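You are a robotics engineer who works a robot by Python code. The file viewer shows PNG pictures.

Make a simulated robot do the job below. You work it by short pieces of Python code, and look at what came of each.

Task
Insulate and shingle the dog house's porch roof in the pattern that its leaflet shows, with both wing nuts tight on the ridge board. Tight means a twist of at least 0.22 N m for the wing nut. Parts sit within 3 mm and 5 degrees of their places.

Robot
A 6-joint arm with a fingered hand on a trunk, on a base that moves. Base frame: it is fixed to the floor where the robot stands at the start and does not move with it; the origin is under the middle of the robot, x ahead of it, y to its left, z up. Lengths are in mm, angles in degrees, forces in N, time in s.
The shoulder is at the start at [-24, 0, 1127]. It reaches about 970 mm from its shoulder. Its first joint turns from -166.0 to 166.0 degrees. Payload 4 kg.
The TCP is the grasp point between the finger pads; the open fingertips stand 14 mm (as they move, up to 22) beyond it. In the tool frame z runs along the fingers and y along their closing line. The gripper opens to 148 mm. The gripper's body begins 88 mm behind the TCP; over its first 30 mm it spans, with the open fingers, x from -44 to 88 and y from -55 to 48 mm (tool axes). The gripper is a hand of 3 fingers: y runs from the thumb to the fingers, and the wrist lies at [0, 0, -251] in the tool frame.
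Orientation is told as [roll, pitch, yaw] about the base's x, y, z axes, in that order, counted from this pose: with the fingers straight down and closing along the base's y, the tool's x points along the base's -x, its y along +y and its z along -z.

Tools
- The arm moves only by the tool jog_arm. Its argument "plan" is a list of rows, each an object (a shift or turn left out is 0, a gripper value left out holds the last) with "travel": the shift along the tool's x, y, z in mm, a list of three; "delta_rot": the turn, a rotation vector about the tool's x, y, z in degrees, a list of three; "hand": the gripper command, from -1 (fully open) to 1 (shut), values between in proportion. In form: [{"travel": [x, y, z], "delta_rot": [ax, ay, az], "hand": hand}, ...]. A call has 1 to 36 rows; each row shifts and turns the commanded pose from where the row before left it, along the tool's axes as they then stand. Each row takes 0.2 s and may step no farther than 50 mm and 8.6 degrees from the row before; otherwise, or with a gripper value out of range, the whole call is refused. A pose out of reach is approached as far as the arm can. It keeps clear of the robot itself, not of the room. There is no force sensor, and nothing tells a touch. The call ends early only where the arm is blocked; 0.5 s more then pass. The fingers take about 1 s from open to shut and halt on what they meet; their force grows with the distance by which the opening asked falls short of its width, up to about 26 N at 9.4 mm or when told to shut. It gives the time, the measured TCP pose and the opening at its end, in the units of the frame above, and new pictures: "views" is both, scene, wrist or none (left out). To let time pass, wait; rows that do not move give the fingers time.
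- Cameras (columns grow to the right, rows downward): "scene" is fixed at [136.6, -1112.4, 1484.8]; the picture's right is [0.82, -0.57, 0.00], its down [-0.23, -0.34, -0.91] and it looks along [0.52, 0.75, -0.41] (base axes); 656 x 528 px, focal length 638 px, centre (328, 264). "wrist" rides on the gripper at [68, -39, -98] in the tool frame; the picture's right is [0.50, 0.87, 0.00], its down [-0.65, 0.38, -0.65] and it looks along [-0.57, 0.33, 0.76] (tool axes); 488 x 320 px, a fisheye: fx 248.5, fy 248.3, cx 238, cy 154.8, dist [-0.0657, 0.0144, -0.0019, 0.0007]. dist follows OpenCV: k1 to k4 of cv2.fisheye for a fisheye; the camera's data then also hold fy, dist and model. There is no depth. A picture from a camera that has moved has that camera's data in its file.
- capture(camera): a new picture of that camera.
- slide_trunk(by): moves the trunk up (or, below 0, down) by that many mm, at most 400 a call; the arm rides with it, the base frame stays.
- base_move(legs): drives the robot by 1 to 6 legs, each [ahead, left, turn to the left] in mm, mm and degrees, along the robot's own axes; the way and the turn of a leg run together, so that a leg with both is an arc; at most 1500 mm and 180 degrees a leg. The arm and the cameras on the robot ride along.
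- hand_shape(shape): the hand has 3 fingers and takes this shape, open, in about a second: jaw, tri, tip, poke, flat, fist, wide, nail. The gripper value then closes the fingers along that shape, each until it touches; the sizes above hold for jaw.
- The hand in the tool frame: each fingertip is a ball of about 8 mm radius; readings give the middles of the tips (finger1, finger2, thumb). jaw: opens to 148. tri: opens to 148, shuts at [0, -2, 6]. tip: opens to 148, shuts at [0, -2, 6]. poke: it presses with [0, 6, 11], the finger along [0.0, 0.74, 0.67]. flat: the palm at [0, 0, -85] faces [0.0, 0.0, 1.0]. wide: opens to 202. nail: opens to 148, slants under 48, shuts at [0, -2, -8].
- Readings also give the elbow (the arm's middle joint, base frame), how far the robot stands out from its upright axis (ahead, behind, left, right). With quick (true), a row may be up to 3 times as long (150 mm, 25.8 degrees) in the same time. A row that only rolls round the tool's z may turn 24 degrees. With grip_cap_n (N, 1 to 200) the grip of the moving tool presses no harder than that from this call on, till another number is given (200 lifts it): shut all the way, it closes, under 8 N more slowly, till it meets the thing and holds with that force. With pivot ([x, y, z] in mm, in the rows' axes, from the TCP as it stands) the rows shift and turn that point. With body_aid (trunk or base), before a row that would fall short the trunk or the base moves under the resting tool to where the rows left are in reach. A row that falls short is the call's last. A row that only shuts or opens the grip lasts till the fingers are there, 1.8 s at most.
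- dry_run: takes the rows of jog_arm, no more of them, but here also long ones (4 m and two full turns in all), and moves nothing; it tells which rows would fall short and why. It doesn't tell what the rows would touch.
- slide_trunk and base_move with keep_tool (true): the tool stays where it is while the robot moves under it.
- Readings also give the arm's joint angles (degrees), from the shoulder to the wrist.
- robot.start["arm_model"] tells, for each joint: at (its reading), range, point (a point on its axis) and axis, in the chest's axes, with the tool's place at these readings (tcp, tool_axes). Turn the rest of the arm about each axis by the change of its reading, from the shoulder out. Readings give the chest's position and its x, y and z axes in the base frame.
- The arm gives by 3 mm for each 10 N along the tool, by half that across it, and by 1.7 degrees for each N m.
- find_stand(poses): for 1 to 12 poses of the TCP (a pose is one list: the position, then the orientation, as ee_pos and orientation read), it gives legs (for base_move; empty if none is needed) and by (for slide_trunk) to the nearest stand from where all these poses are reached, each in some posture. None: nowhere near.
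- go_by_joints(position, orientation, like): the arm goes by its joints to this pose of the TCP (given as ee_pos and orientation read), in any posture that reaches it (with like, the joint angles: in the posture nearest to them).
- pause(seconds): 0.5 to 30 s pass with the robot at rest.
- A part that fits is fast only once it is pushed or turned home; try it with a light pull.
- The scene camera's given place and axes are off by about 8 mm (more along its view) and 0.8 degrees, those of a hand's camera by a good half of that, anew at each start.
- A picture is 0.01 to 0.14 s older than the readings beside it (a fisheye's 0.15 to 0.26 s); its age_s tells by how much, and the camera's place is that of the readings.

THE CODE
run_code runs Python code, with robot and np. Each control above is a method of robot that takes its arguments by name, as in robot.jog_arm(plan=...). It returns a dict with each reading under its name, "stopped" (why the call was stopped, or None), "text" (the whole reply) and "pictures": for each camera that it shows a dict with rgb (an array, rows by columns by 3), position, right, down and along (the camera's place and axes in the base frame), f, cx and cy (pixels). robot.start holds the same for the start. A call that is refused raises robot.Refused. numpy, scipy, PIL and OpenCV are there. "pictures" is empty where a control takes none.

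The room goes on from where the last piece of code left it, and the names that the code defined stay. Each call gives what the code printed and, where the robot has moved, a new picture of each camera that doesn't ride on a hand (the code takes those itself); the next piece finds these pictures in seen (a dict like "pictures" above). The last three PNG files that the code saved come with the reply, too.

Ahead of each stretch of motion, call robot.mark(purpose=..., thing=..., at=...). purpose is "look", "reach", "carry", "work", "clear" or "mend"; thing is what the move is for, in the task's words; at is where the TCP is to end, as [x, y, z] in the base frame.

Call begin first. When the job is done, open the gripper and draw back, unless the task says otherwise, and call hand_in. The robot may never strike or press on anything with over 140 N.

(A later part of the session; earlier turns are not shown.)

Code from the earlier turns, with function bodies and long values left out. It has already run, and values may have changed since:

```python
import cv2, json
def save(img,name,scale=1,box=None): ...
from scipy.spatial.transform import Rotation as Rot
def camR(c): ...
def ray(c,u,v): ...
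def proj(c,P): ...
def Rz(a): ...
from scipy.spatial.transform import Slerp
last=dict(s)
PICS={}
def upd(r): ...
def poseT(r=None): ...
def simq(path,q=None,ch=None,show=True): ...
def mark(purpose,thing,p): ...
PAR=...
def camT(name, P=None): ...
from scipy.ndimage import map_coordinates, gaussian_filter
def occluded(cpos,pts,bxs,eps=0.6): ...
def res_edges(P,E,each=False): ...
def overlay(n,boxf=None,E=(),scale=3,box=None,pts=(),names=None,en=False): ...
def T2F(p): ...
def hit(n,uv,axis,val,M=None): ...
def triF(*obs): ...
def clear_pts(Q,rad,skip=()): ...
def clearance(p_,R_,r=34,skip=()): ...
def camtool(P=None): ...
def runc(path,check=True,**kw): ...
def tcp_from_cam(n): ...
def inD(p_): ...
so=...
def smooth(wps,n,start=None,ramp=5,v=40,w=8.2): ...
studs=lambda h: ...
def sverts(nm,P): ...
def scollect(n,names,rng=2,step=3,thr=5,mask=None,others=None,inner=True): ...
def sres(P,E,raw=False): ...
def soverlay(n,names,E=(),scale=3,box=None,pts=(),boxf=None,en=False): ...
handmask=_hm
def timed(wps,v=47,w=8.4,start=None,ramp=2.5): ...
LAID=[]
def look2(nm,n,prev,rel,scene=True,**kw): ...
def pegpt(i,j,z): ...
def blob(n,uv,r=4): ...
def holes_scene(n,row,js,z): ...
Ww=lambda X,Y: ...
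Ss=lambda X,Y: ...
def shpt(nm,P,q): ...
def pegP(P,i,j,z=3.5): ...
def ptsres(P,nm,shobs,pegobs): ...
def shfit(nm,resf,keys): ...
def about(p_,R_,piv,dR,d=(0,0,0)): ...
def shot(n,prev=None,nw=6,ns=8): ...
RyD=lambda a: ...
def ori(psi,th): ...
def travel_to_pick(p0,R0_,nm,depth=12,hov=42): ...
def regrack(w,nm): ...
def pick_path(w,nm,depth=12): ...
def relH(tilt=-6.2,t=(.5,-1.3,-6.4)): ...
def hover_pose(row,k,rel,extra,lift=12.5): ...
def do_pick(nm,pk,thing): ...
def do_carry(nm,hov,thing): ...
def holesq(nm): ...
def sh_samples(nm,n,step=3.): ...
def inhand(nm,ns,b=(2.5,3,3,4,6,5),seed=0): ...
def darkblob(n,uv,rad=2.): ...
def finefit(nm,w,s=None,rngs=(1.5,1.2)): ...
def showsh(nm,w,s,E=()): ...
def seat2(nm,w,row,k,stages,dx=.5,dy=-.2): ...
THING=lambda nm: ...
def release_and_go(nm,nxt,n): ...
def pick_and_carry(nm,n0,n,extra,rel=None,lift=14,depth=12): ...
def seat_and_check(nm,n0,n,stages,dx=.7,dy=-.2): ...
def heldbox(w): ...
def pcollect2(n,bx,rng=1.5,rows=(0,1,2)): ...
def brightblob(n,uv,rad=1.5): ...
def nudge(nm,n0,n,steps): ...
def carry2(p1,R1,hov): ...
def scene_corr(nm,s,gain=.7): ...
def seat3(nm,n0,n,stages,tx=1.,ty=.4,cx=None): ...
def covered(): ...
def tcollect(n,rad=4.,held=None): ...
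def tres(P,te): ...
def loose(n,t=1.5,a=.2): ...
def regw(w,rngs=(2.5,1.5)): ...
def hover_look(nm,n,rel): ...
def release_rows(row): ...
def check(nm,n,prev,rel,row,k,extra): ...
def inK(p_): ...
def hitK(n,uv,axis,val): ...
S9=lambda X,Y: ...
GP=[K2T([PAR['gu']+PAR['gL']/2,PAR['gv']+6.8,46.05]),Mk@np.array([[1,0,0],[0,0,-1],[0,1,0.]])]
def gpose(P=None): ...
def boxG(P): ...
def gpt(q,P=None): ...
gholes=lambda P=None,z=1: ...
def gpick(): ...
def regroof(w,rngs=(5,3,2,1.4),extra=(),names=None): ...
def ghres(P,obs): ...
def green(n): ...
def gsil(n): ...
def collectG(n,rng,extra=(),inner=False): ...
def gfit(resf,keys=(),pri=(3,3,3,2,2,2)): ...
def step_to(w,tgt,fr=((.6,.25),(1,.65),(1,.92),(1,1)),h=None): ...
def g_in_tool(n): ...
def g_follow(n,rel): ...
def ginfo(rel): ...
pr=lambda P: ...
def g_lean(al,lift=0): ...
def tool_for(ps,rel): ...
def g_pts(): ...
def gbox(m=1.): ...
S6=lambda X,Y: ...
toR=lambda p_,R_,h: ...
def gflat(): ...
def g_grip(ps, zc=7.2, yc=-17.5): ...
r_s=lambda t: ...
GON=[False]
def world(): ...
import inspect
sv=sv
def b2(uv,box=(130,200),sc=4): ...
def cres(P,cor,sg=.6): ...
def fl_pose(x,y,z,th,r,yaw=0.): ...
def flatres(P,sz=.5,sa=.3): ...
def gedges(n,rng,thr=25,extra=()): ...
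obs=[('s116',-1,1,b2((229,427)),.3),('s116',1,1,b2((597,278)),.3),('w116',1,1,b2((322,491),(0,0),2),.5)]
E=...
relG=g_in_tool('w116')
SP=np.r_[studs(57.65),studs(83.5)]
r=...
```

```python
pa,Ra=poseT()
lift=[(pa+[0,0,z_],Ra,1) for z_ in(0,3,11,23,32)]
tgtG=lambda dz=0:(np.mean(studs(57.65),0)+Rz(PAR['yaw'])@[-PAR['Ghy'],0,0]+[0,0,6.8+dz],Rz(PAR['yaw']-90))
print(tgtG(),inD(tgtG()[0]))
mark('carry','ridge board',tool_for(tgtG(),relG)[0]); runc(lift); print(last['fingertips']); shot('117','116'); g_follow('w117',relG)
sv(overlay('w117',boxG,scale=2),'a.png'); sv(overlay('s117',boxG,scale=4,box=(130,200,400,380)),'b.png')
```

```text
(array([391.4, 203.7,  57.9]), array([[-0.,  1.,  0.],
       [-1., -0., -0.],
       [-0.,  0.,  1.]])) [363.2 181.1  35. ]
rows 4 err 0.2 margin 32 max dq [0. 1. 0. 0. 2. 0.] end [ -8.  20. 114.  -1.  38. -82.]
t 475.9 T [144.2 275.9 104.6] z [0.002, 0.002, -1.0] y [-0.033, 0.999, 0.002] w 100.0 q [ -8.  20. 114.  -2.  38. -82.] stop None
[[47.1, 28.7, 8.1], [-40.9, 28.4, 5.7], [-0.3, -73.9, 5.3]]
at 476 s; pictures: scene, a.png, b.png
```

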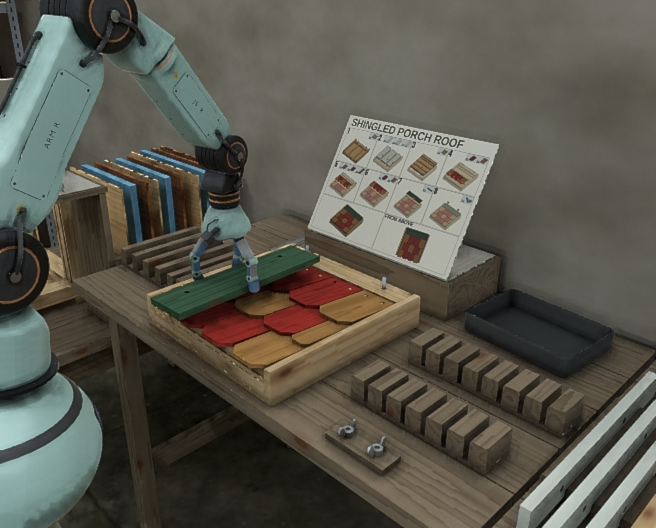

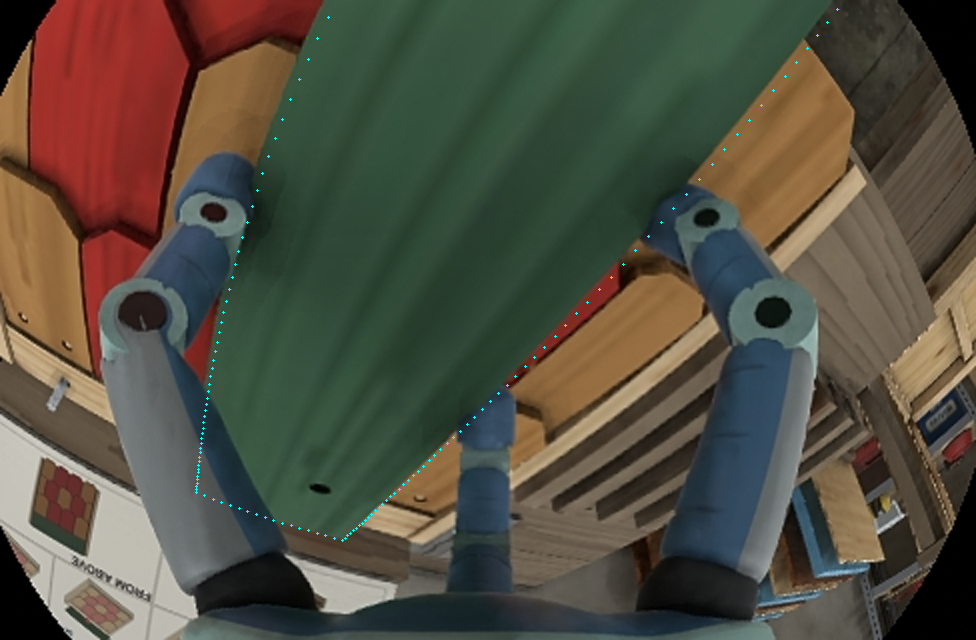

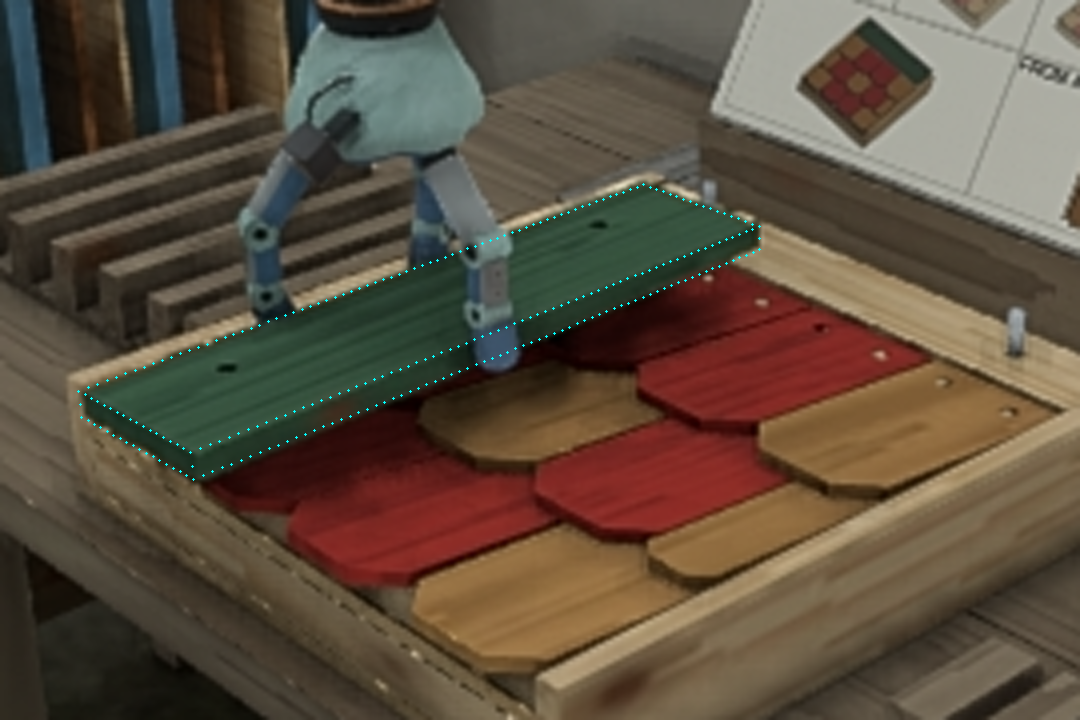

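```python
Ed,El=regroof('w117',rngs=(4,3,2),extra=[gbox(3)]); g_follow('w117',relG)
obs=[('s117',-1,1,b2((227,368)),.3),('s117',1,1,b2((598,224)),.3),('w117',1,1,b2((320,489),(0,0),2),.5)]
for rng in(5,3,2):
    E=collectG('w117',rng)+collectG('s117',min(rng,2))
    print(gfit(lambda P:np.r_[ghres(P,obs),res_edges(P,E)*.7],pri=(2,3,1,1,1,1)))
relG=g_in_tool('w117'); print(relG[0].round(1),np.degrees(Rot.from_matrix(relG[1]@np.diag([-1,1,-1])).as_rotvec()).round(2)); print(ghres(PAR,obs).round(1))
pc,Rc=tcp_from_cam('w117'); pa,Ra=poseT(); off=pc-pa; print(off.round(1))
ph,Rh=tool_for(tgtG(34),relG); print(ph)
sl=Slerp([0,1],Rot.from_matrix([Ra,Rh])); ph_=ph-off
wps=[(pa+(ph_-pa)*[a,b,0]+[0,0,z_],sl(c).as_matrix()) for a,b,c,z_ in[(.12,.2,.25,4),(.33,.5,.55,5),(.65,.82,.85,4),(.93,.98,.99,0)]]+[(ph_,Rh)]
car=timed(wps,v=34,w=8.4,ramp=3); GON[0]=False
for p_,R_,h in car:
    Q=p_+off+(relG[0]+g_pts()@relG[1].T)@R_.T; print(p_.round(),clear_pts(Q,0),clearance(p_+off,R_,65),Q[:,0].max().round(),Q[:,2].min().round())
simq(car); print(list(world().keys()))
```

```text
w117 reg [-1.08, -0.79, 0.91, 0.17, -0.26, 0.42] rms 0.89
[-0.06, -1.79, -0.32, -0.45, 0.14, 0.4]
[-0.02, 0.01, -0.01, -0.03, 0.0, 0.0]
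[0.02, 0.0, -0.01, -0.01, -0.0, 0.01]
[-15.4 -22.5   5.6] [1.8 0.8 0. ]
[ 1.9 -0.4 -0.8  1.2  0.8 -0.1]
[-1.5 -0.3 -0. ]
[414.  218.8  98. ]
[144. 276. 104.] (31.6, 'B0', 52) (33.1, 'B4', 40) 341.0 89.0
[146. 275. 105.] (31.5, 'B0', 52) (33.3, 'B4', 40) 342.0 89.0
[152. 273. 106.] (32.4, 'B1', 52) (34.5, 'B4', 40) 348.0 90.0
[162. 269. 107.] (35.0, 'B2', 28) (34.6, 'B2', 12) 358.0 92.0
[175. 265. 108.] (35.4, 'B1', 46) (35.7, 'B2', 12) 366.0 94.0
[190. 260. 109.] (37.1, 'B1', 46) (37.8, 'B2', 12) 372.0 95.0
[206. 255. 109.] (37.0, 'B1', 40) (38.8, 'B4', 40) 376.0 96.0
[225. 250. 109.] (36.8, 'F2', 4) (39.6, 'B0', 12) 378.0 96.0
[246. 245. 109.] (37.4, 'B0', 22) (36.7, 'B0', 12) 379.0 96.0
[270. 239. 109.] (28.4, 'stud0', 76) (36.4, 'B1', 40) 382.0 96.0
[297. 233. 109.] (28.7, 'stud0', 76) (34.9, 'B1', 40) 384.0 95.0
[327. 228. 108.] (27.0, 'stud0', 70) (36.2, 'B1', 40) 389.0 95.0
[361. 224. 107.] (20.2, 'stud0', 70) (32.7, 'stud1', 12) 403.0 94.0
[392. 221. 105.] (19.4, 'stud1', 16) (25.8, 'leaf', 45) 417.0 92.0
[412. 219. 100.] (20.3, 'stud0', 62) (6.4, 'leaf', 45) 436.0 87.0
[415. 219.  98.] (16.8, 'stud1', 14) (2.5, 'leaf', 45) 440.0 85.0
rows 15 err 0.2 margin 30 max dq [ 1.  7. 13.  0.  7.  8.] end [-1. 62. 32. -1. 76.  2.]
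['sideR', 'sideL', 'railF', 'railB', 'raf2', 'raf1', 'table', 'leaf', 'rack', 'sheet', 'kb', 'eave', 'bat0', 'bat1', 'bat2', 'panel', 'shelf', 'stud0', 'stud1', 'F0', 'F1', 'F2', 'F3', 'F4', 'F5', 'B0', 'B1', 'B2', 'B3', 'B4', 'B5', 'B6', 'srack0', 'srack1']
at 476 s; pictures: none, as the robot has not moved
```

```python
def hitT(n,uv,axis,val):
    o,d=ray(camT(n),*uv); return o+d*(val-o[axis])/d[axis]
print(world()['leaf'][1:])
for b_,t_ in[((307,231),(351,115)),((448,279),(498,145))]:
    for u_ in(480,490):
        B_=hitT('s117',b_,0,u_); print(B_.round(),hitT('s117',t_,1,B_[1]).round())
save(PICS['s117']['rgb'],'a.png',3,(290,100,520,330))
```

```text
((440, 30, 0), (660, 450, 380))
[480. 399.  72.] [634. 399. 340.]
[490. 409.  66.] [645. 409. 337.]
[480. -26.  84.] [619. -26. 342.]
[490. -20.  79.] [630. -20. 339.]
at 476 s; pictures: a.png
```

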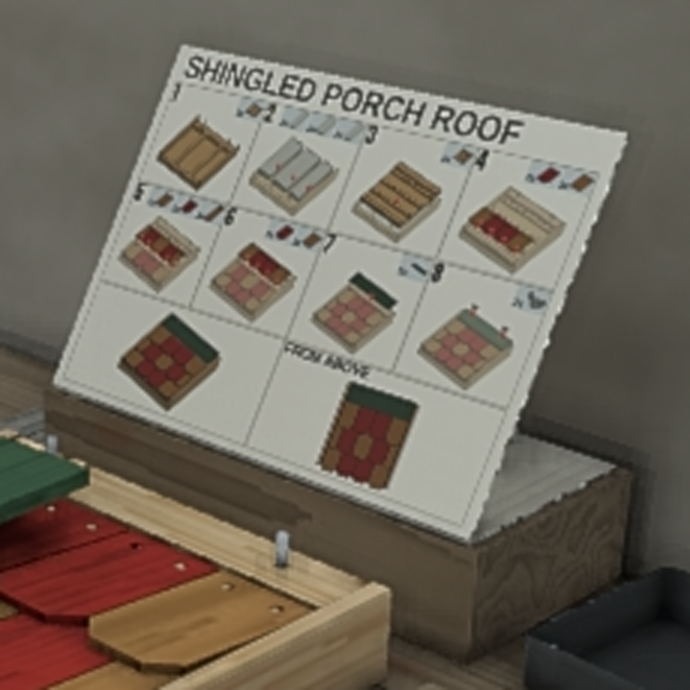

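```python
runc(car); print(last['fingertips']); shot('118','117'); g_follow('w118',relG)
SP=np.r_[studs(57.65),studs(83.5)]
sv(overlay('w118',boxG,scale=2,pts=SP),'a.png'); sv(overlay('s118',boxG,scale=5,box=(240,190,440,340),pts=SP),'b.png')
```

```text
rows 15 err 0.2 margin 30 max dq [ 1.  7. 13.  0.  7.  8.] end [-1. 62. 32. -1. 76.  2.]
t 479.9 T [416.7 219.9  97.7] z [0.031, -0.02, -0.999] y [0.999, -0.01, 0.031] w 97.3 q [-1. 63. 31. -1. 77.  2.] stop None
[[44.2, 30.3, 7.5], [-38.4, 28.8, 6.1], [-0.6, -73.2, 5.8]]
at 480 s; pictures: scene, a.png, b.png
```

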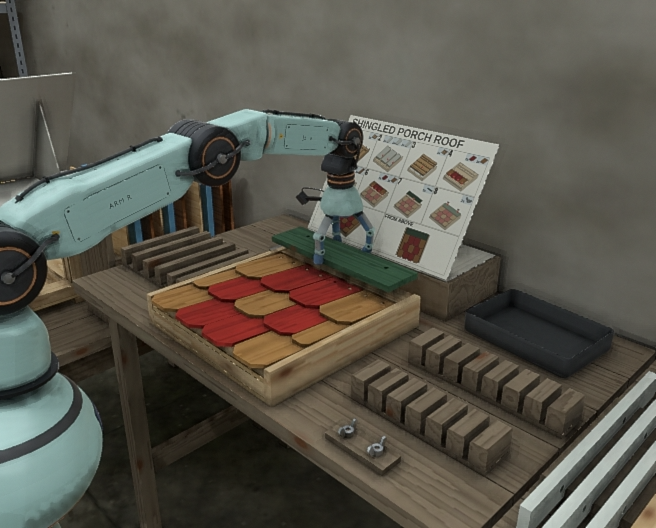

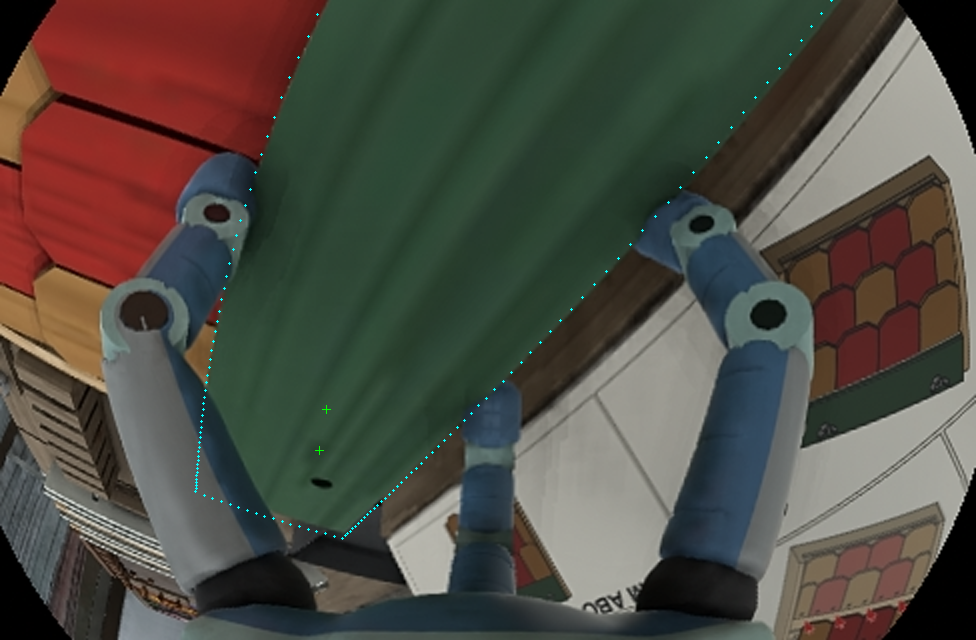

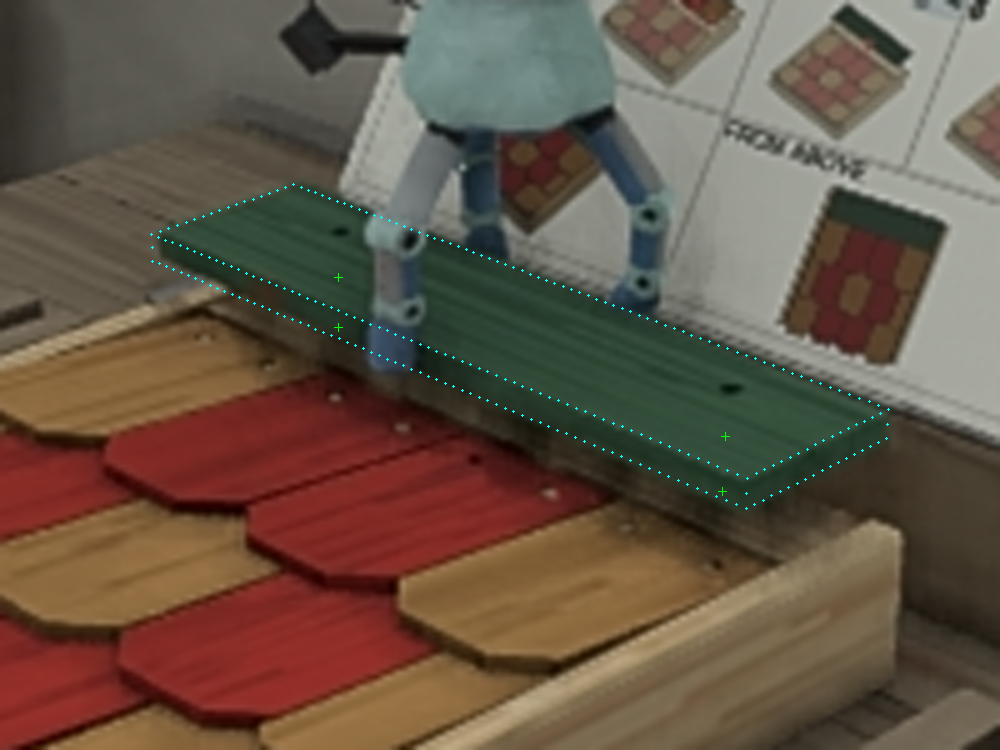

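```python
cand=[]
for n in PICS:
    if n[0]=='w' and n[1:].isdigit() and int(n[1:])>=64 and n+'_x' in PAR:
        c=camT(n); 
        for i,(b_,t_) in enumerate(zip(studs(57.65),studs(83.5))):
            uv=proj(c,np.array([b_,t_])); d=t_-c['position']
            if (uv>8).all() and (uv[:,0]<480).all() and (uv[:,1]<312).all() and d@c['along']>0.3*np.linalg.norm(d):
                m=handmask(n); 
                cand.append((n,i,round(np.linalg.norm(d)),round(np.degrees(np.arctan2(d[1],d[0]))),round(np.degrees(np.arcsin(-d[2]/np.linalg.norm(d)))),uv.mean(0).round().astype(int),bool(m[int(uv[1,1]),int(uv[1,0])])))
for c_c in cand: print(c_c)
```

```text
('w64', 1, 515, 17, 2, array([218,  48]), False)
('w65', 1, 515, 17, 2, array([217,  48]), False)
('w66', 1, 513, 17, 3, array([205,  43]), False)
('w67', 1, 512, 17, 3, array([205,  43]), False)
('w68', 1, 512, 17, 4, array([204,  45]), False)
('w69', 1, 512, 17, 3, array([204,  45]), False)
('w70', 1, 506, 17, 5, array([195,  41]), False)
('w71', 0, 534, 52, 23, array([324, 250]), True)
('w71', 1, 730, 64, 16, array([377, 260]), True)
('w72', 1, 491, 6, 6, array([232,  14]), False)
('w74', 0, 507, 49, 24, array([311, 247]), False)
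('w74', 1, 698, 62, 17, array([370, 259]), True)
('w75', 1, 545, 26, 6, array([191,  82]), False)
('w76', 1, 540, 26, 5, array([177,  80]), False)
('w77', 0, 534, 72, 23, array([400, 217]), False)
('w77', 1, 755, 78, 16, array([431, 233]), False)
('w78', 0, 493, 10, 6, array([221,  22]), False)
('w78', 1, 588, 34, 5, array([173, 112]), False)
('w79', 0, 488, 10, 6, array([213,  17]), False)
('w79', 1, 584, 34, 5, array([166, 109]), False)
('w80', 0, 485, 10, 6, array([212,  17]), False)
('w80', 1, 582, 34, 5, array([166, 109]), False)
('w81', 0, 497, 71, 24, array([393, 213]), True)
('w81', 1, 717, 77, 16, array([427, 232]), False)
('w82', 1, 471, 37, 10, array([167, 126]), False)
('w83', 1, 470, 38, 10, array([151, 114]), False)
('w84', 0, 463, 69, 26, array([383, 209]), True)
('w84', 1, 679, 76, 17, array([422, 229]), False)
('w85', 1, 425, 27, 11, array([183,  87]), False)
('w86', 1, 421, 28, 10, array([175,  81]), False)
('w87', 0, 428, 68, 28, array([375, 205]), True)
('w87', 1, 641, 76, 18, array([419, 229]), False)
('w88', 0, 393, 16, 12, array([207,  44]), False)
('w88', 1, 517, 43, 9, array([156, 147]), True)
('w89', 0, 386, 17, 11, array([194,  35]), False)
('w89', 1, 514, 44, 9, array([148, 141]), True)
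('w90', 0, 398, 65, 31, array([362, 196]), True)
('w90', 1, 606, 75, 20, array([414, 223]), False)
('w91', 1, 396, 16, 12, array([210,  42]), False)
('w92', 1, 386, 16, 11, array([192,  38]), False)
('w93', 0, 480, 45, 25, array([295, 244]), False)
('w93', 1, 662, 60, 18, array([361, 258]), True)
('w96', 0, 454, 41, 27, array([279, 239]), False)
('w96', 1, 628, 59, 19, array([353, 255]), True)
('w97', 0, 286, 18, 17, array([227,  61]), False)
('w97', 1, 429, 51, 11, array([161, 183]), True)
('w98', 0, 283, 19, 15, array([210,  57]), False)
('w98', 1, 428, 51, 10, array([148, 182]), True)
('w99', 0, 434, 36, 28, array([262, 236]), False)
('w99', 1, 598, 56, 20, array([345, 255]), True)
('w100', 1, 371, 42, 14, array([177, 148]), True)
('w101', 1, 360, 41, 11, array([166, 148]), True)
('w102', 0, 367, 61, 34, array([346, 191]), True)
('w102', 1, 568, 74, 21, array([407, 223]), False)
('w103', 1, 317, 29, 16, array([203,  99]), False)
('w104', 1, 309, 30, 14, array([192,  97]), False)
('w105', 0, 339, 57, 37, array([328, 181]), True)
('w105', 1, 533, 72, 22, array([399, 218]), False)
('w106', 1, 285, 14, 18, array([239,  44]), False)
('w107', 1, 276, 12, 16, array([219,  34]), False)
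('w108', 1, 303, 18, 32, array([108,  74]), False)
('w109', 1, 304, 18, 32, array([108,  74]), False)
('w110', 1, 306, -26, 29, array([ 48, 159]), False)
('w111', 1, 282, -25, 21, array([ 33, 189]), False)
('w112', 0, 433, -39, 18, array([154, 169]), True)
('w112', 1, 350, -4, 22, array([195, 307]), True)
('w113', 0, 431, -40, 13, array([139, 170]), True)
('w114', 0, 437, -41, 13, array([106, 155]), True)
('w114', 1, 343, -6, 17, array([158, 292]), True)
('w115', 0, 410, -30, 18, array([ 48, 177]), False)
('w115', 1, 369, 8, 20, array([169, 276]), True)
('w116', 0, 382, -23, 15, array([ 21, 216]), False)
('w116', 1, 370, 16, 15, array([169, 281]), True)
('w117', 0, 390, -23, 19, array([ 28, 198]), False)
('w117', 1, 379, 16, 20, array([170, 262]), False)
('w118', 0, 251, -80, 29, array([161, 214]), False)
at 480 s; pictures: none, as the robot has not moved
```

```python
sel=[('w93',0),('w96',0),('w99',0),('w97',0),('w98',0),('w88',0),('w115',0),('w116',0),('w117',0),('s117',0),('w103',1),('w104',1),('w106',1),('w107',1),('w108',1),('w110',1),('w111',1),('w115',1),('w116',1),('s115',1)]
tiles=[]
for n,i in sel:
    P3=np.array([studs(h_)[i] for h_ in(57.65,70,83.5)]); uv=proj(camT(n),P3).mean(0); x0,y0=np.clip(np.round(uv).astype(int)-16,0,None)
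    im=overlay(n,None,scale=8,box=(x0,y0,x0+32,y0+32),pts=P3); im=np.ascontiguousarray(im); cv2.putText(im,f'{n} {i}',(2,14),0,.5,(255,255,0)); tiles.append(im)
sv(np.vstack([np.hstack(tiles[k:k+5]) for k in range(0,20,5)]),'a.png')
```

```text
at 480 s; pictures: a.png
```

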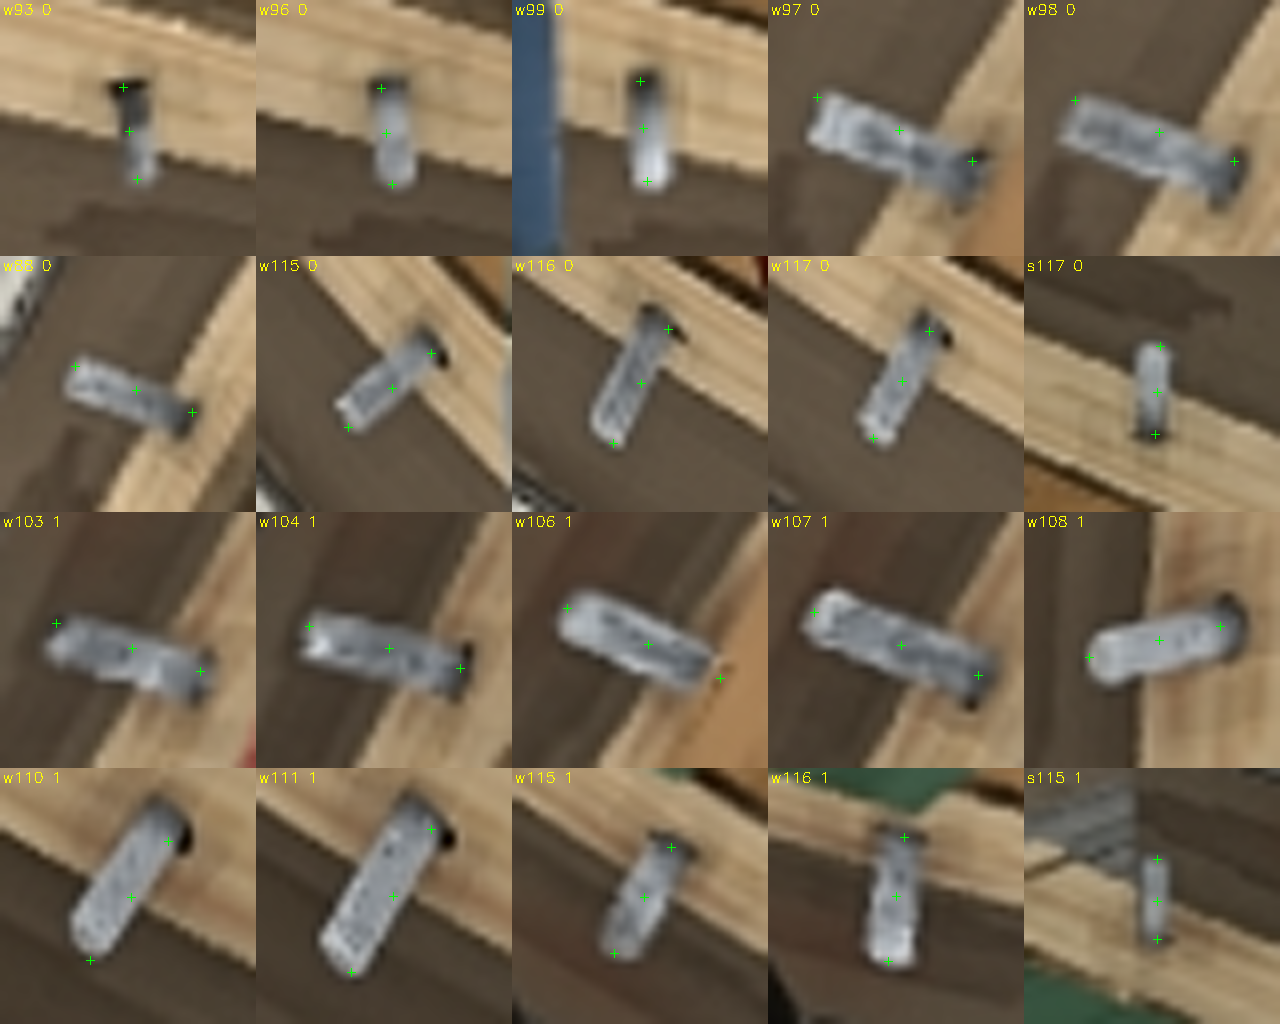

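```python
def studlat(n,i,hs=np.arange(63,80,2.),rng=9.):
    c=camT(n); im=c['rgb'].astype(float); B=im[...,2]-.55*im[...,0]
    P0=np.array([studs(h_)[i] for h_ in hs]); d=P0.mean(0)-c['position']; lat=np.array([-d[1],d[0],0]); lat/=np.linalg.norm(lat)
    s=np.arange(-rng,rng+.01,.1); prof=np.zeros(len(s))
    for p_ in P0:
        uv=proj(c,p_+s[:,None]*lat); prof+=map_coordinates(B,[uv[:,1],uv[:,0]],order=3)
    prof/=len(hs); k=prof.argmax(); lo_=(prof[:8].mean(),prof[-8:].mean()); ed=[]
    pk=np.percentile(prof[max(0,k-15):k+15],60)
    for sgn,l_ in((-1,lo_[0]),(1,lo_[1])):
        th=(pk+l_)/2; j=k
        while 0<j<len(s)-1 and prof[j]>th: j+=sgn
        ed.append(s[j])
    return lat,np.mean(ed),ed[1]-ed[0],np.linalg.norm(d)
SL=[]
for n,i in sel+[('s115',0),('s114',0),('s114',1),('s108',0),('s108',1),('w74',0),('w89',0),('w91',1),('w92',1)]:
    lat,o_,w_,d_=studlat(n,i); SL.append((n,i,lat,o_,d_)); print(n,i,lat[:2].round(2),round(o_,2),round(w_,1),round(d_))
print(PAR['su'],PAR['sv1'],PAR['sv2'],so)
```

```text
w93 0 [-0.7  0.7] 2.6 6.4 485
w96 0 [-0.7  0.8] 1.45 8.3 459
w99 0 [-0.6  0.8] 1.5 7.6 440
w97 0 [-0.3  0.9] 2.55 8.1 290
w98 0 [-0.3  0.9] 2.6 8.4 287
w88 0 [-0.3  1. ] 1.8 8.4 396
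w115 0 [0.5 0.9] -1.65 8.5 414
w116 0 [0.4 0.9] -2.4 8.4 386
w117 0 [0.4 0.9] -0.5 8.2 395
s117 0 [-0.6  0.8] 1.4 8.0 1360
w103 1 [-0.5  0.9] 1.65 8.1 321
w104 1 [-0.5  0.9] 0.95 8.1 312
w106 1 [-0.2  1. ] 0.25 8.5 289
w107 1 [-0.2  1. ] 0.05 8.3 280
w108 1 [-0.3  0.9] 0.6 8.0 310
w110 1 [0.4 0.9] -2.4 8.2 312
w111 1 [0.4 0.9] -2.4 8.2 287
w115 1 [-0.1  1. ] -0.0 8.2 373
w116 1 [-0.3  1. ] -0.25 8.3 373
s115 1 [-0.7  0.7] 0.5 6.8 1512
s115 0 [-0.6  0.8] 1.4 8.0 1360
s114 0 [-0.6  0.8] 1.4 8.0 1360
s114 1 [-0.7  0.7] 0.5 7.0 1512
s108 0 [-0.6  0.8] 1.4 8.0 1360
s108 1 [-0.7  0.7] 0.4 6.8 1512
w74 0 [-0.8  0.7] 1.55 7.9 513
w89 0 [-0.3  0.9] 1.35 8.1 389
w91 1 [-0.3  1. ] -0.65 8.5 398
w92 1 [-0.3  1. ] -0.4 8.4 389
380.0622322020089 79.44458230755009 320.7383776286554 [array([-19.8,  50.1, 103.7, -87.5,  67.1,  -2.2])]
at 480 s; pictures: none, as the robot has not moved
```

```python
STUD=[]
for i in(0,1):
    rows=[(l[:2],o_,(.5 if n in('s117','s115') else 1.5 if n[0]=='s' else .9)) for n,j,l,o_,d_ in SL if j==i]
    A_=np.array([r_[0]/r_[2] for r_ in rows]); b_=np.array([r_[1]/r_[2] for r_ in rows]); d_=np.linalg.lstsq(A_,b_,rcond=None)[0]; print(d_.round(2),np.sqrt(np.diag(np.linalg.inv(A_.T@A_))).round(2))
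    STUD.append(studs(57.65)[i]+[*d_,0])
STUD=np.array(STUD); print(STUD.round(2),np.linalg.norm(STUD[1]-STUD[0]),[T2F(s_).round(2) for s_ in STUD],inD(STUD).round(2))
Ed,El=regroof('w118',rngs=(6,4,3,2),extra=[gbox(3)]); g_follow('w118',relG)
def blob(n,uv,rad=3.5):
    im=PICS[n]['rgb'].astype(float).mean(2); x0,y0=np.round(uv).astype(int); r_=int(rad+3); yy,xx=np.mgrid[y0-r_:y0+r_+1,x0-r_:x0+r_+1]; p=im[yy,xx]; d=np.hypot(xx-uv[0],yy-uv[1])
    bg=np.median(p[(d>rad)&(d<rad+2.5)]); w_=np.clip(bg-p-.15*(bg-p.min()),0,None)*(d<=rad); return np.array([(w_*xx).sum(),(w_*yy).sum()])/w_.sum()
bb=lambda uv:b2(uv,(240,190),5)
obs=[('s118',-1,1,blob('s118',bb((340,232)),3),.15),('s118',1,1,blob('s118',bb((731,388)),3.5),.15),('w118',1,1,blob('w118',b2((322,483),(0,0),2),7),.35)]; print(obs)
for rng in(5,3,2):
    E=collectG('w118',rng)+collectG('s118',min(rng,2))
    print(gfit(lambda P:np.r_[ghres(P,obs),res_edges(P,E)*.7],pri=(2,3,1,1.5,1.5,1)))
print(ghres(PAR,obs).round(1),[(e[0],e[6],round(r_.mean(),2)) for e,r_ in zip(E,res_edges(PAR,E,True))])
print((gholes(z=-1)-STUD[::-1]).round(2), np.degrees(Rot.from_matrix(GP[1]@tgtG()[1].T).as_rotvec()).round(2))
sv(soverlay('w118',LAID,El,scale=2,boxf=boxG),'a.png'); sv(overlay('s118',boxG,E,scale=5,box=(240,190,440,340),pts=gholes()),'b.png')
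```

```text
[-2.6  0.2] [0.5 0.3]
[-2.3 -0.8] [0.6 0.3]
[[403.1  83.   51. ]
 [407.4 323.2  51. ]] 240.26792097086246 [array([377.5,  79.6,  57.6]), array([377.8, 319.9,  57.6])] [[376.7  60.5  28.2]
 [377.5 300.8  28.1]]
w118 reg [-4.21, -3.89, -2.2, -0.04, -0.07, 0.03] rms 1.01
[('s118', -1, 1, array([307.6, 235.9]), 0.15), ('s118', 1, 1, array([385.7, 267.3]), 0.15), ('w118', 1, 1, array([160.4, 241.1]), 0.35)]
[-2.88, 0.85, 1.54, -3.32, 0.31, -0.49]
[0.69, 0.09, 0.41, -0.67, 0.09, 0.02]
[0.04, 0.0, 0.03, -0.05, -0.0, -0.0]
[-1.8  9.  -7.4  7.5  1.9  7.1] [('w118', 'u01', np.float64(0.1)), ('w118', 'u11', np.float64(-0.15)), ('w118', 'v11', np.float64(-0.07)), ('s118', 'u00', np.float64(0.06)), ('s118', 'u11', np.float64(1.96)), ('s118', 'v01', np.float64(0.26)), ('s118', 'v10', np.float64(0.43))]
[[ 2.   0.8 31.6]
 [ 1.8  0.9 31.5]] [ 0.1  3.9 -0.1]
at 480 s; pictures: a.png, b.png
```

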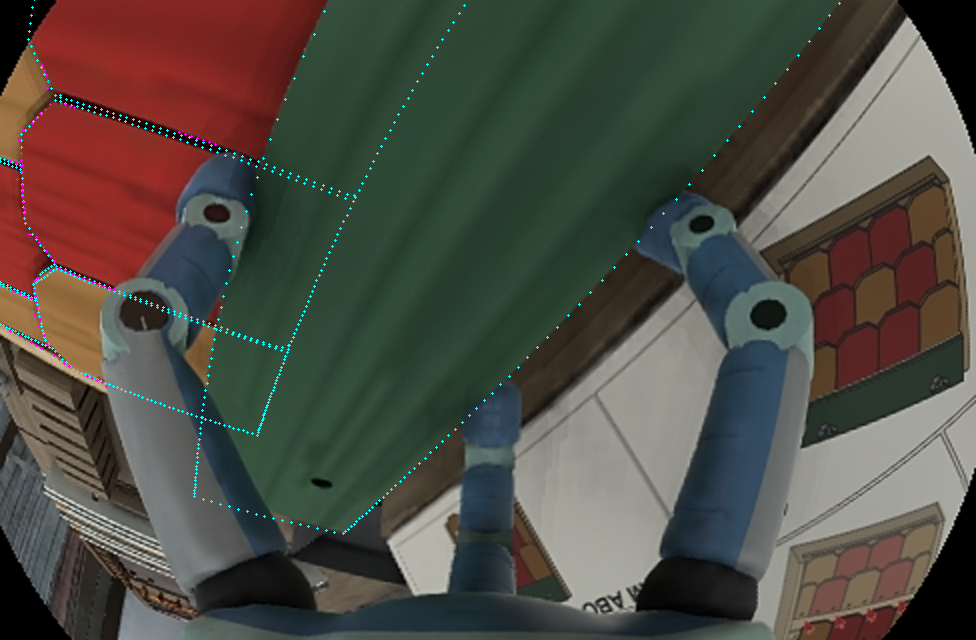

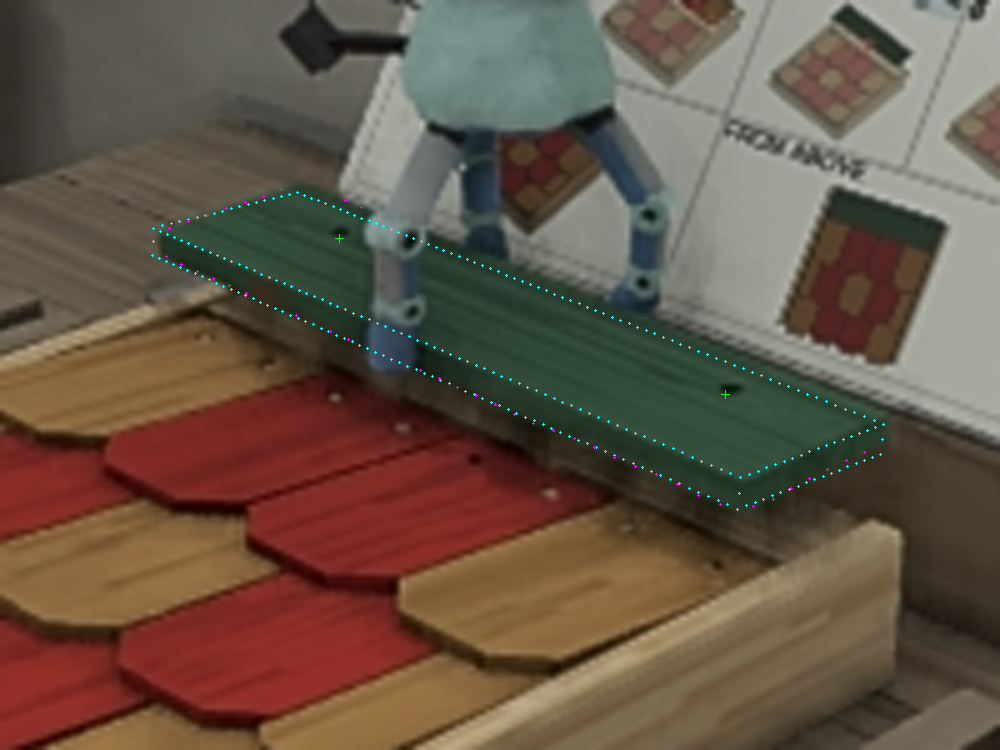

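```python
w='w118'; wk=[w+'_'+x_ for x_ in 'xyzabc']
for k in wk: PAR[k]=PAR['w117'+k[4:]]*.6
loose(w,2.,.3); g_follow(w,relG)
def tipres(P,w,tips):
    c=camT(w,P); ct=camtool(); Rc=camR(c)@camR(ct).T; pc=c['position']-Rc@ct['position']; p_,R_=gpose(P); tb=(pc+np.array(tips)@Rc.T-p_)@R_
    return tb
tips118=last['fingertips']
def shE(w,rng):
    El=scollect(w,LAID,rng,thr=6,inner=False); El2=[]
    for n,nm,II,uv,nr in El:
        V=sverts(nm,PAR); a=V[II[:,0].astype(int)]; b=V[II[:,1].astype(int)]; ok=~occluded(camT(w)['position'],a+II[:,2:3]*(b-a),[gbox(4)])
        if ok.sum()>=3: El2.append((n,nm,II[ok],uv[ok],nr[ok]))
    return El2
E=collectG('w118',5)+collectG('s118',2)
print(gfit(lambda P:np.r_[ghres(P,obs)*.5,res_edges(P,E)*.2,(tipres(P,w,tips118)[:,2]-[-1.8,.6,-1.2])/1.5],keys=wk,pri=(3,3,2,1.5,1.5,1)),[round(PAR[k],2) for k in wk])
print(ghres(PAR,obs).round(1),[(e[0],e[6],round(r_.mean(),2)) for e,r_ in zip(E,res_edges(PAR,E,True))],tipres(PAR,w,tips118).round(1))
print((gholes(z=-1)-STUD[::-1]).round(2), np.degrees(Rot.from_matrix(GP[1]@tgtG()[1].T).as_rotvec()).round(2))
sv(soverlay('w118',LAID,scale=5,boxf=boxG,box=(0,0,180,220),en=True),'a.png'); sv(overlay('s118',boxG,E,scale=5,box=(240,190,440,340),pts=gholes()),'b.png')
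```

```text
[-0.03, 1.53, -0.44, 0.51, 0.47, -0.29] [0.28, -1.12, 0.94, -0.1, 0.02, 0.21]
[ 1.3  0.4 -1.1 -1.1  0.7  2.6] [('w118', 'u01', np.float64(0.11)), ('w118', 'u11', np.float64(0.0)), ('w118', 'v11', np.float64(-0.13)), ('s118', 'u00', np.float64(0.19)), ('s118', 'u11', np.float64(0.3)), ('s118', 'v01', np.float64(-0.37)), ('s118', 'v10', np.float64(0.23))] [[-59.1  51.9  -1.4]
 [ 23.4  50.8   2. ]
 [-13.8 -51.4  -0.5]]
[[ 5.9  2.2 33.7]
 [ 7.4  2.2 32.5]] [ 0.3 -0.8  0.3]
at 480 s; pictures: a.png, b.png
```

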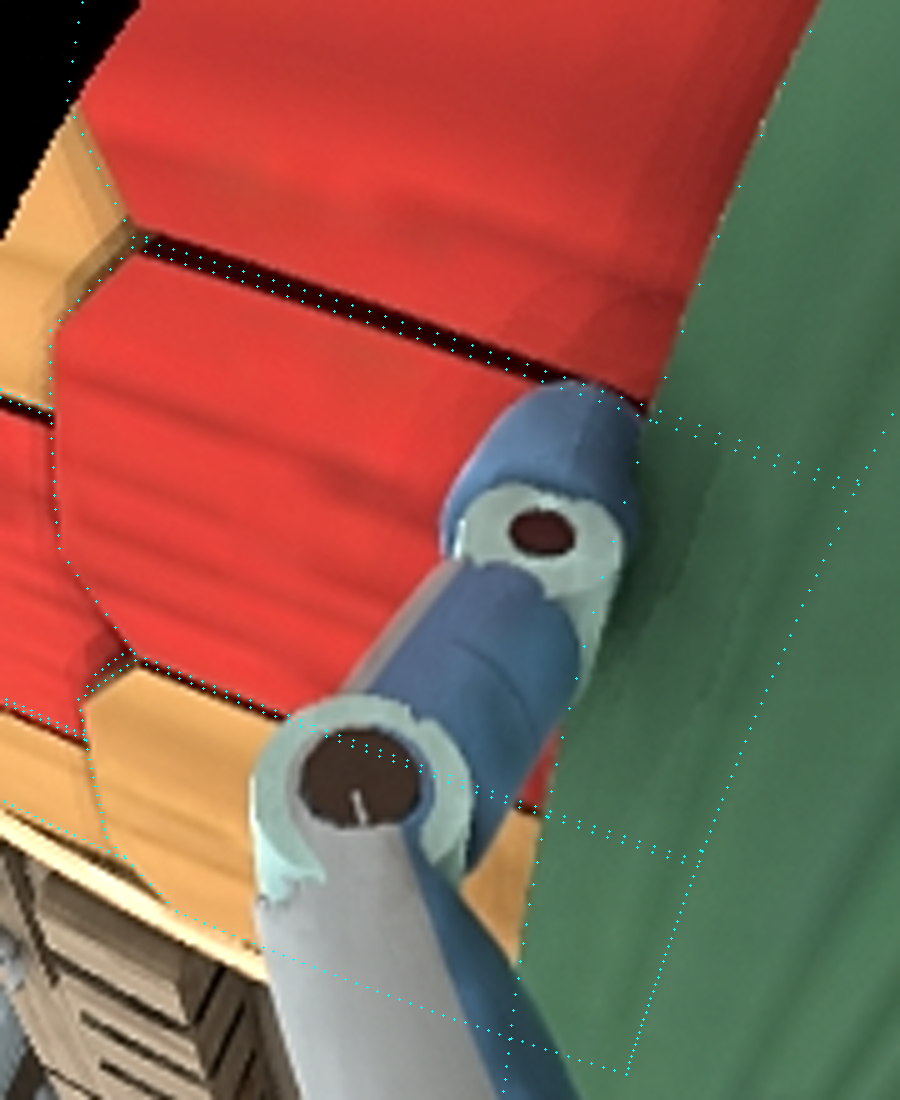

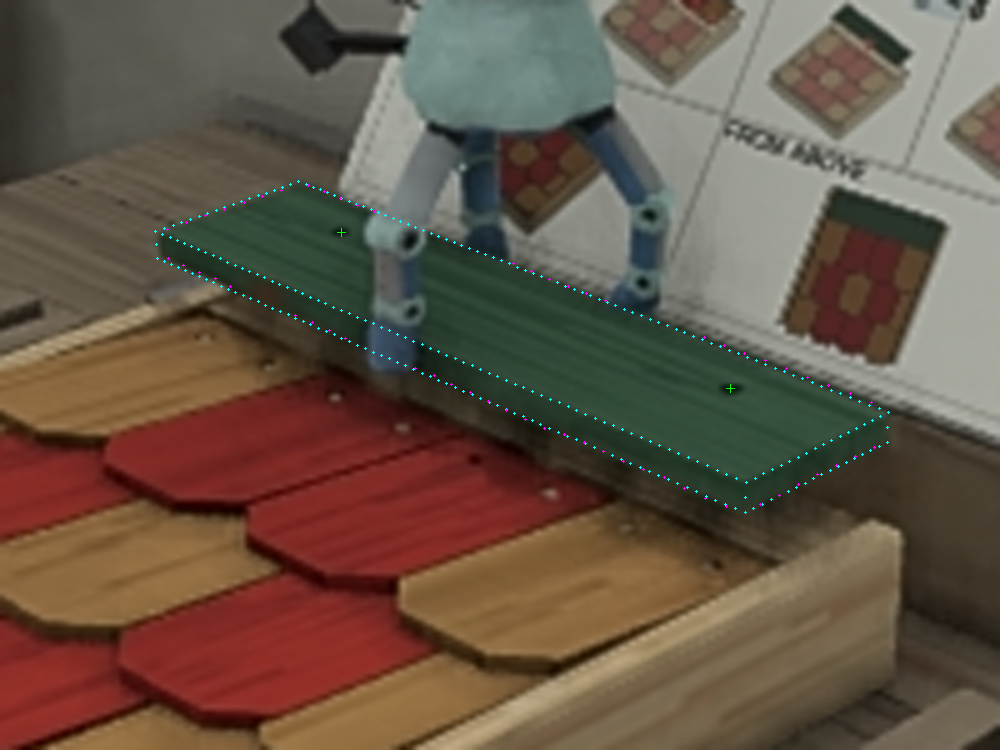

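```python
def jfit(w,s,obs,tips,rngs=(2,1.5),show=True):
    wk=[w+'_'+x_ for x_ in 'xyzabc']
    for rng in rngs:
        E=collectG(w,rng+1)+collectG(s,min(rng,2)); Ew=[e for e in E if e[0]==w]; Es=[e for e in E if e[0]==s]; El=shE(w,rng)
        d=gfit(lambda P:np.r_[ghres(P,obs)*.7,res_edges(P,Ew)*.25,res_edges(P,Es)*.4,sres(P,El)*.3,(tipres(P,w,tips)[:,2]-[-1.6,1.,-1.])/1.5],keys=wk,pri=(3,3,2,1.5,1.5,1))
    print(d,[round(PAR[k],2) for k in wk],'sh rms',sres(PAR,El,True).std().round(2))
    print(ghres(PAR,obs).round(1),[(e[0],e[6],float(round(r_.mean(),2))) for e,r_ in zip(E,res_edges(PAR,E,True))],tipres(PAR,w,tips).round(1))
    print('holes-studs',(gholes(z=-1)-STUD[::-1]).round(2), np.degrees(Rot.from_matrix(GP[1]@tgtG()[1].T).as_rotvec()).round(2)); return E,El
E,El=jfit('w118','s118',obs,tips118)
print('ends F v',[T2F(gpt([s_*PAR['GL']/2,0,0])).round(1) for s_ in(-1,1)])
sv(soverlay('w118',LAID,El,scale=5,boxf=boxG,box=(0,0,180,220),en=True),'a.png')
```

```text
[0.32, -0.4, 0.22, -0.04, -0.01, -0.03] [-1.46, -2.57, 1.87, 0.25, -0.36, 0.15] sh rms 0.75
[ 1.  -0.  -1.8 -0.9  0.3  4.8] [('w118', 'u01', -0.12), ('w118', 'u11', -0.0), ('w118', 'v11', 0.73), ('s118', 'u00', 0.24), ('s118', 'u11', 0.37), ('s118', 'v01', -0.44), ('s118', 'v10', 0.24)] [[-59.1  51.8  -0.9]
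 [ 23.5  50.8   2. ]
 [-13.7 -51.4  -1. ]]
holes-studs [[ 4.5  0.9 34.6]
 [ 5.5  0.9 33.5]] [ 0.2 -0.8  0.1]
ends F v [array([365.7, 382.4,  99.1]), array([366.7,  18.9,  97.5])]
at 480 s; pictures: a.png
```

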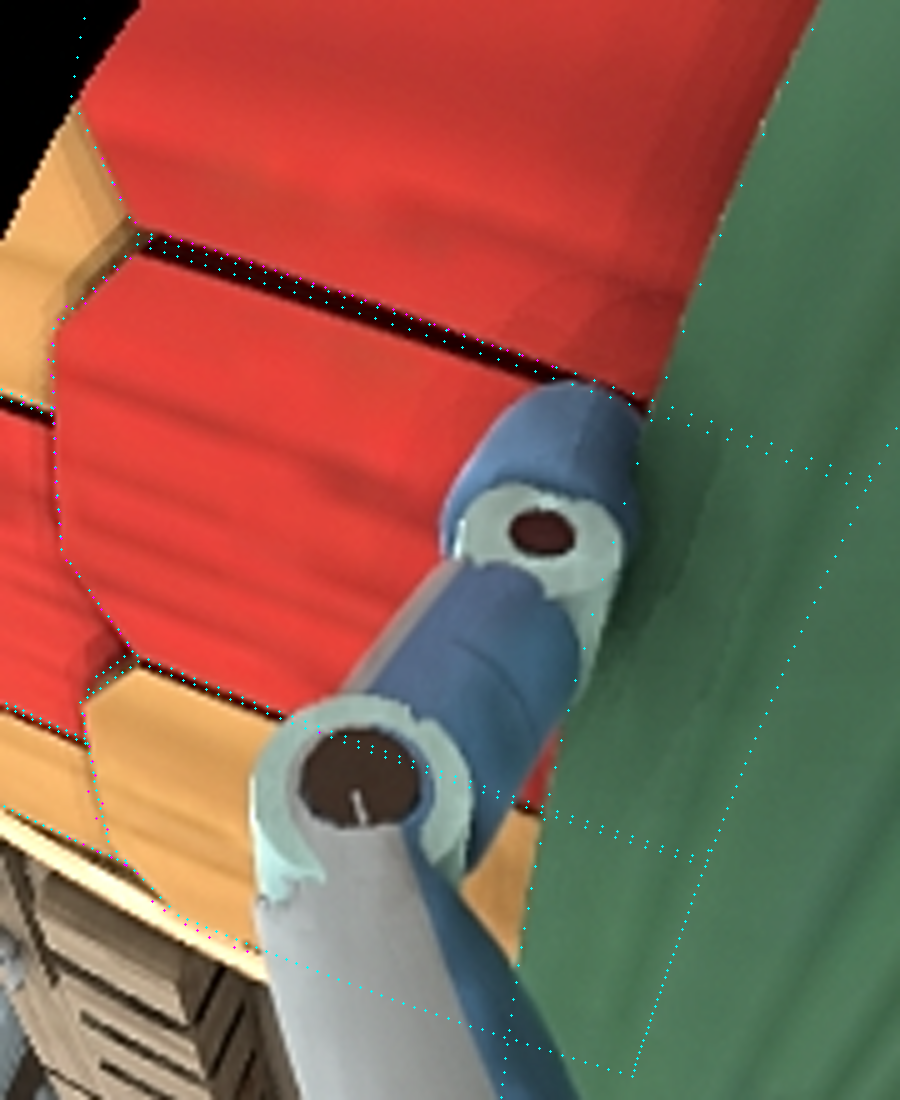

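```python
GP[0]=GP[0]+[.4,.35,-.25]
relG=g_in_tool('w118')
def tgtG(dz=0):
    e=STUD[0]-STUD[1]; e/=np.linalg.norm(e); R_=np.c_[e,np.cross([0,0,1],e),[0,0,1]]; return STUD.mean(0)-R_@[0,PAR['Ghy'],-6.8-dz],R_
p_=step_to('w118',tool_for(tgtG(27.2),relG),fr=((.5,.3),(.95,.8),(1,1))); print([a[0].round(1) for a in p_]); runc(p_); print(last['fingertips']); tips119=last['fingertips']
shot('119','118'); loose('w119',2.,.3); g_follow('w119',relG)
gh=lambda n,s_,rad:blob(n,proj(camT(n),gpt([s_*PAR['Ghx'],PAR['Ghy'],6.8]))[0]+([0,-1.5] if n[0]=='w' else 0),rad)
def gobs(n):
    o=[]
    for nm,s_,rad,sg in(('s'+n,-1,3,.15),('s'+n,1,3.5,.15),('w'+n,1,7,.35)):
        uv=gh(nm,s_,rad); uv=blob(nm,uv,rad); o.append((nm,s_,1,uv,sg))
    return o
obs=gobs('119'); print(obs); E,El=jfit('w119','s119',obs,tips119)
SP=np.r_[STUD,STUD+[0,0,25]]
sv(soverlay('w119',LAID,El,scale=2,boxf=boxG),'a.png'); sv(overlay('s119',None,scale=6,box=(250,200,440,330),pts=np.r_[gholes(),SP],en=True),'b.png')
```

```text
[array([416.7, 219.9,  97.9]), array([414.2, 219.3,  95.9]), array([411.8, 218.8,  92.5]), array([411.6, 218.7,  91.2])]
rows 3 err 0.0 margin 30 max dq [0. 0. 1. 0. 0. 0.] end [-1. 62. 34. -2. 75.  2.]
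t 481.3 T [412.2 218.8  93.5] z [0.024, -0.021, -0.999] y [1.0, -0.019, 0.024] w 96.2 q [-1. 62. 34. -1. 75.  2.] stop None
[[42.6, 29.7, 7.3], [-38.4, 28.8, 6.1], [0.2, -73.6, 5.5]]
[('s119', -1, 1, array([306.5, 239. ]), 0.15), ('s119', 1, 1, array([383.6, 270.5]), 0.15), ('w119', 1, 1, array([159.9, 241.6]), 0.35)]
[0.25, -0.33, 0.17, -0.05, -0.01, -0.04] [-1.93, -2.56, 1.06, 0.27, -0.27, -0.06] sh rms 0.65
[ 0.4 -0.1 -0.9 -0.2  0.2  4.8] [('w119', 'u01', -0.17), ('w119', 'u11', 0.09), ('w119', 'v11', 0.98), ('s119', 'u00', 0.25), ('s119', 'u11', 0.28), ('s119', 'v01', -0.49), ('s119', 'v10', 0.19)] [[-57.1  51.6  -0.7]
 [ 23.9  51.2   1.6]
 [-14.  -51.4  -1.2]]
holes-studs [[-0.4 -0.2 28.3]
 [-1.8 -0.1 28.5]] [-0.   0.  -0.3]
at 482 s; pictures: scene, a.png, b.png
```

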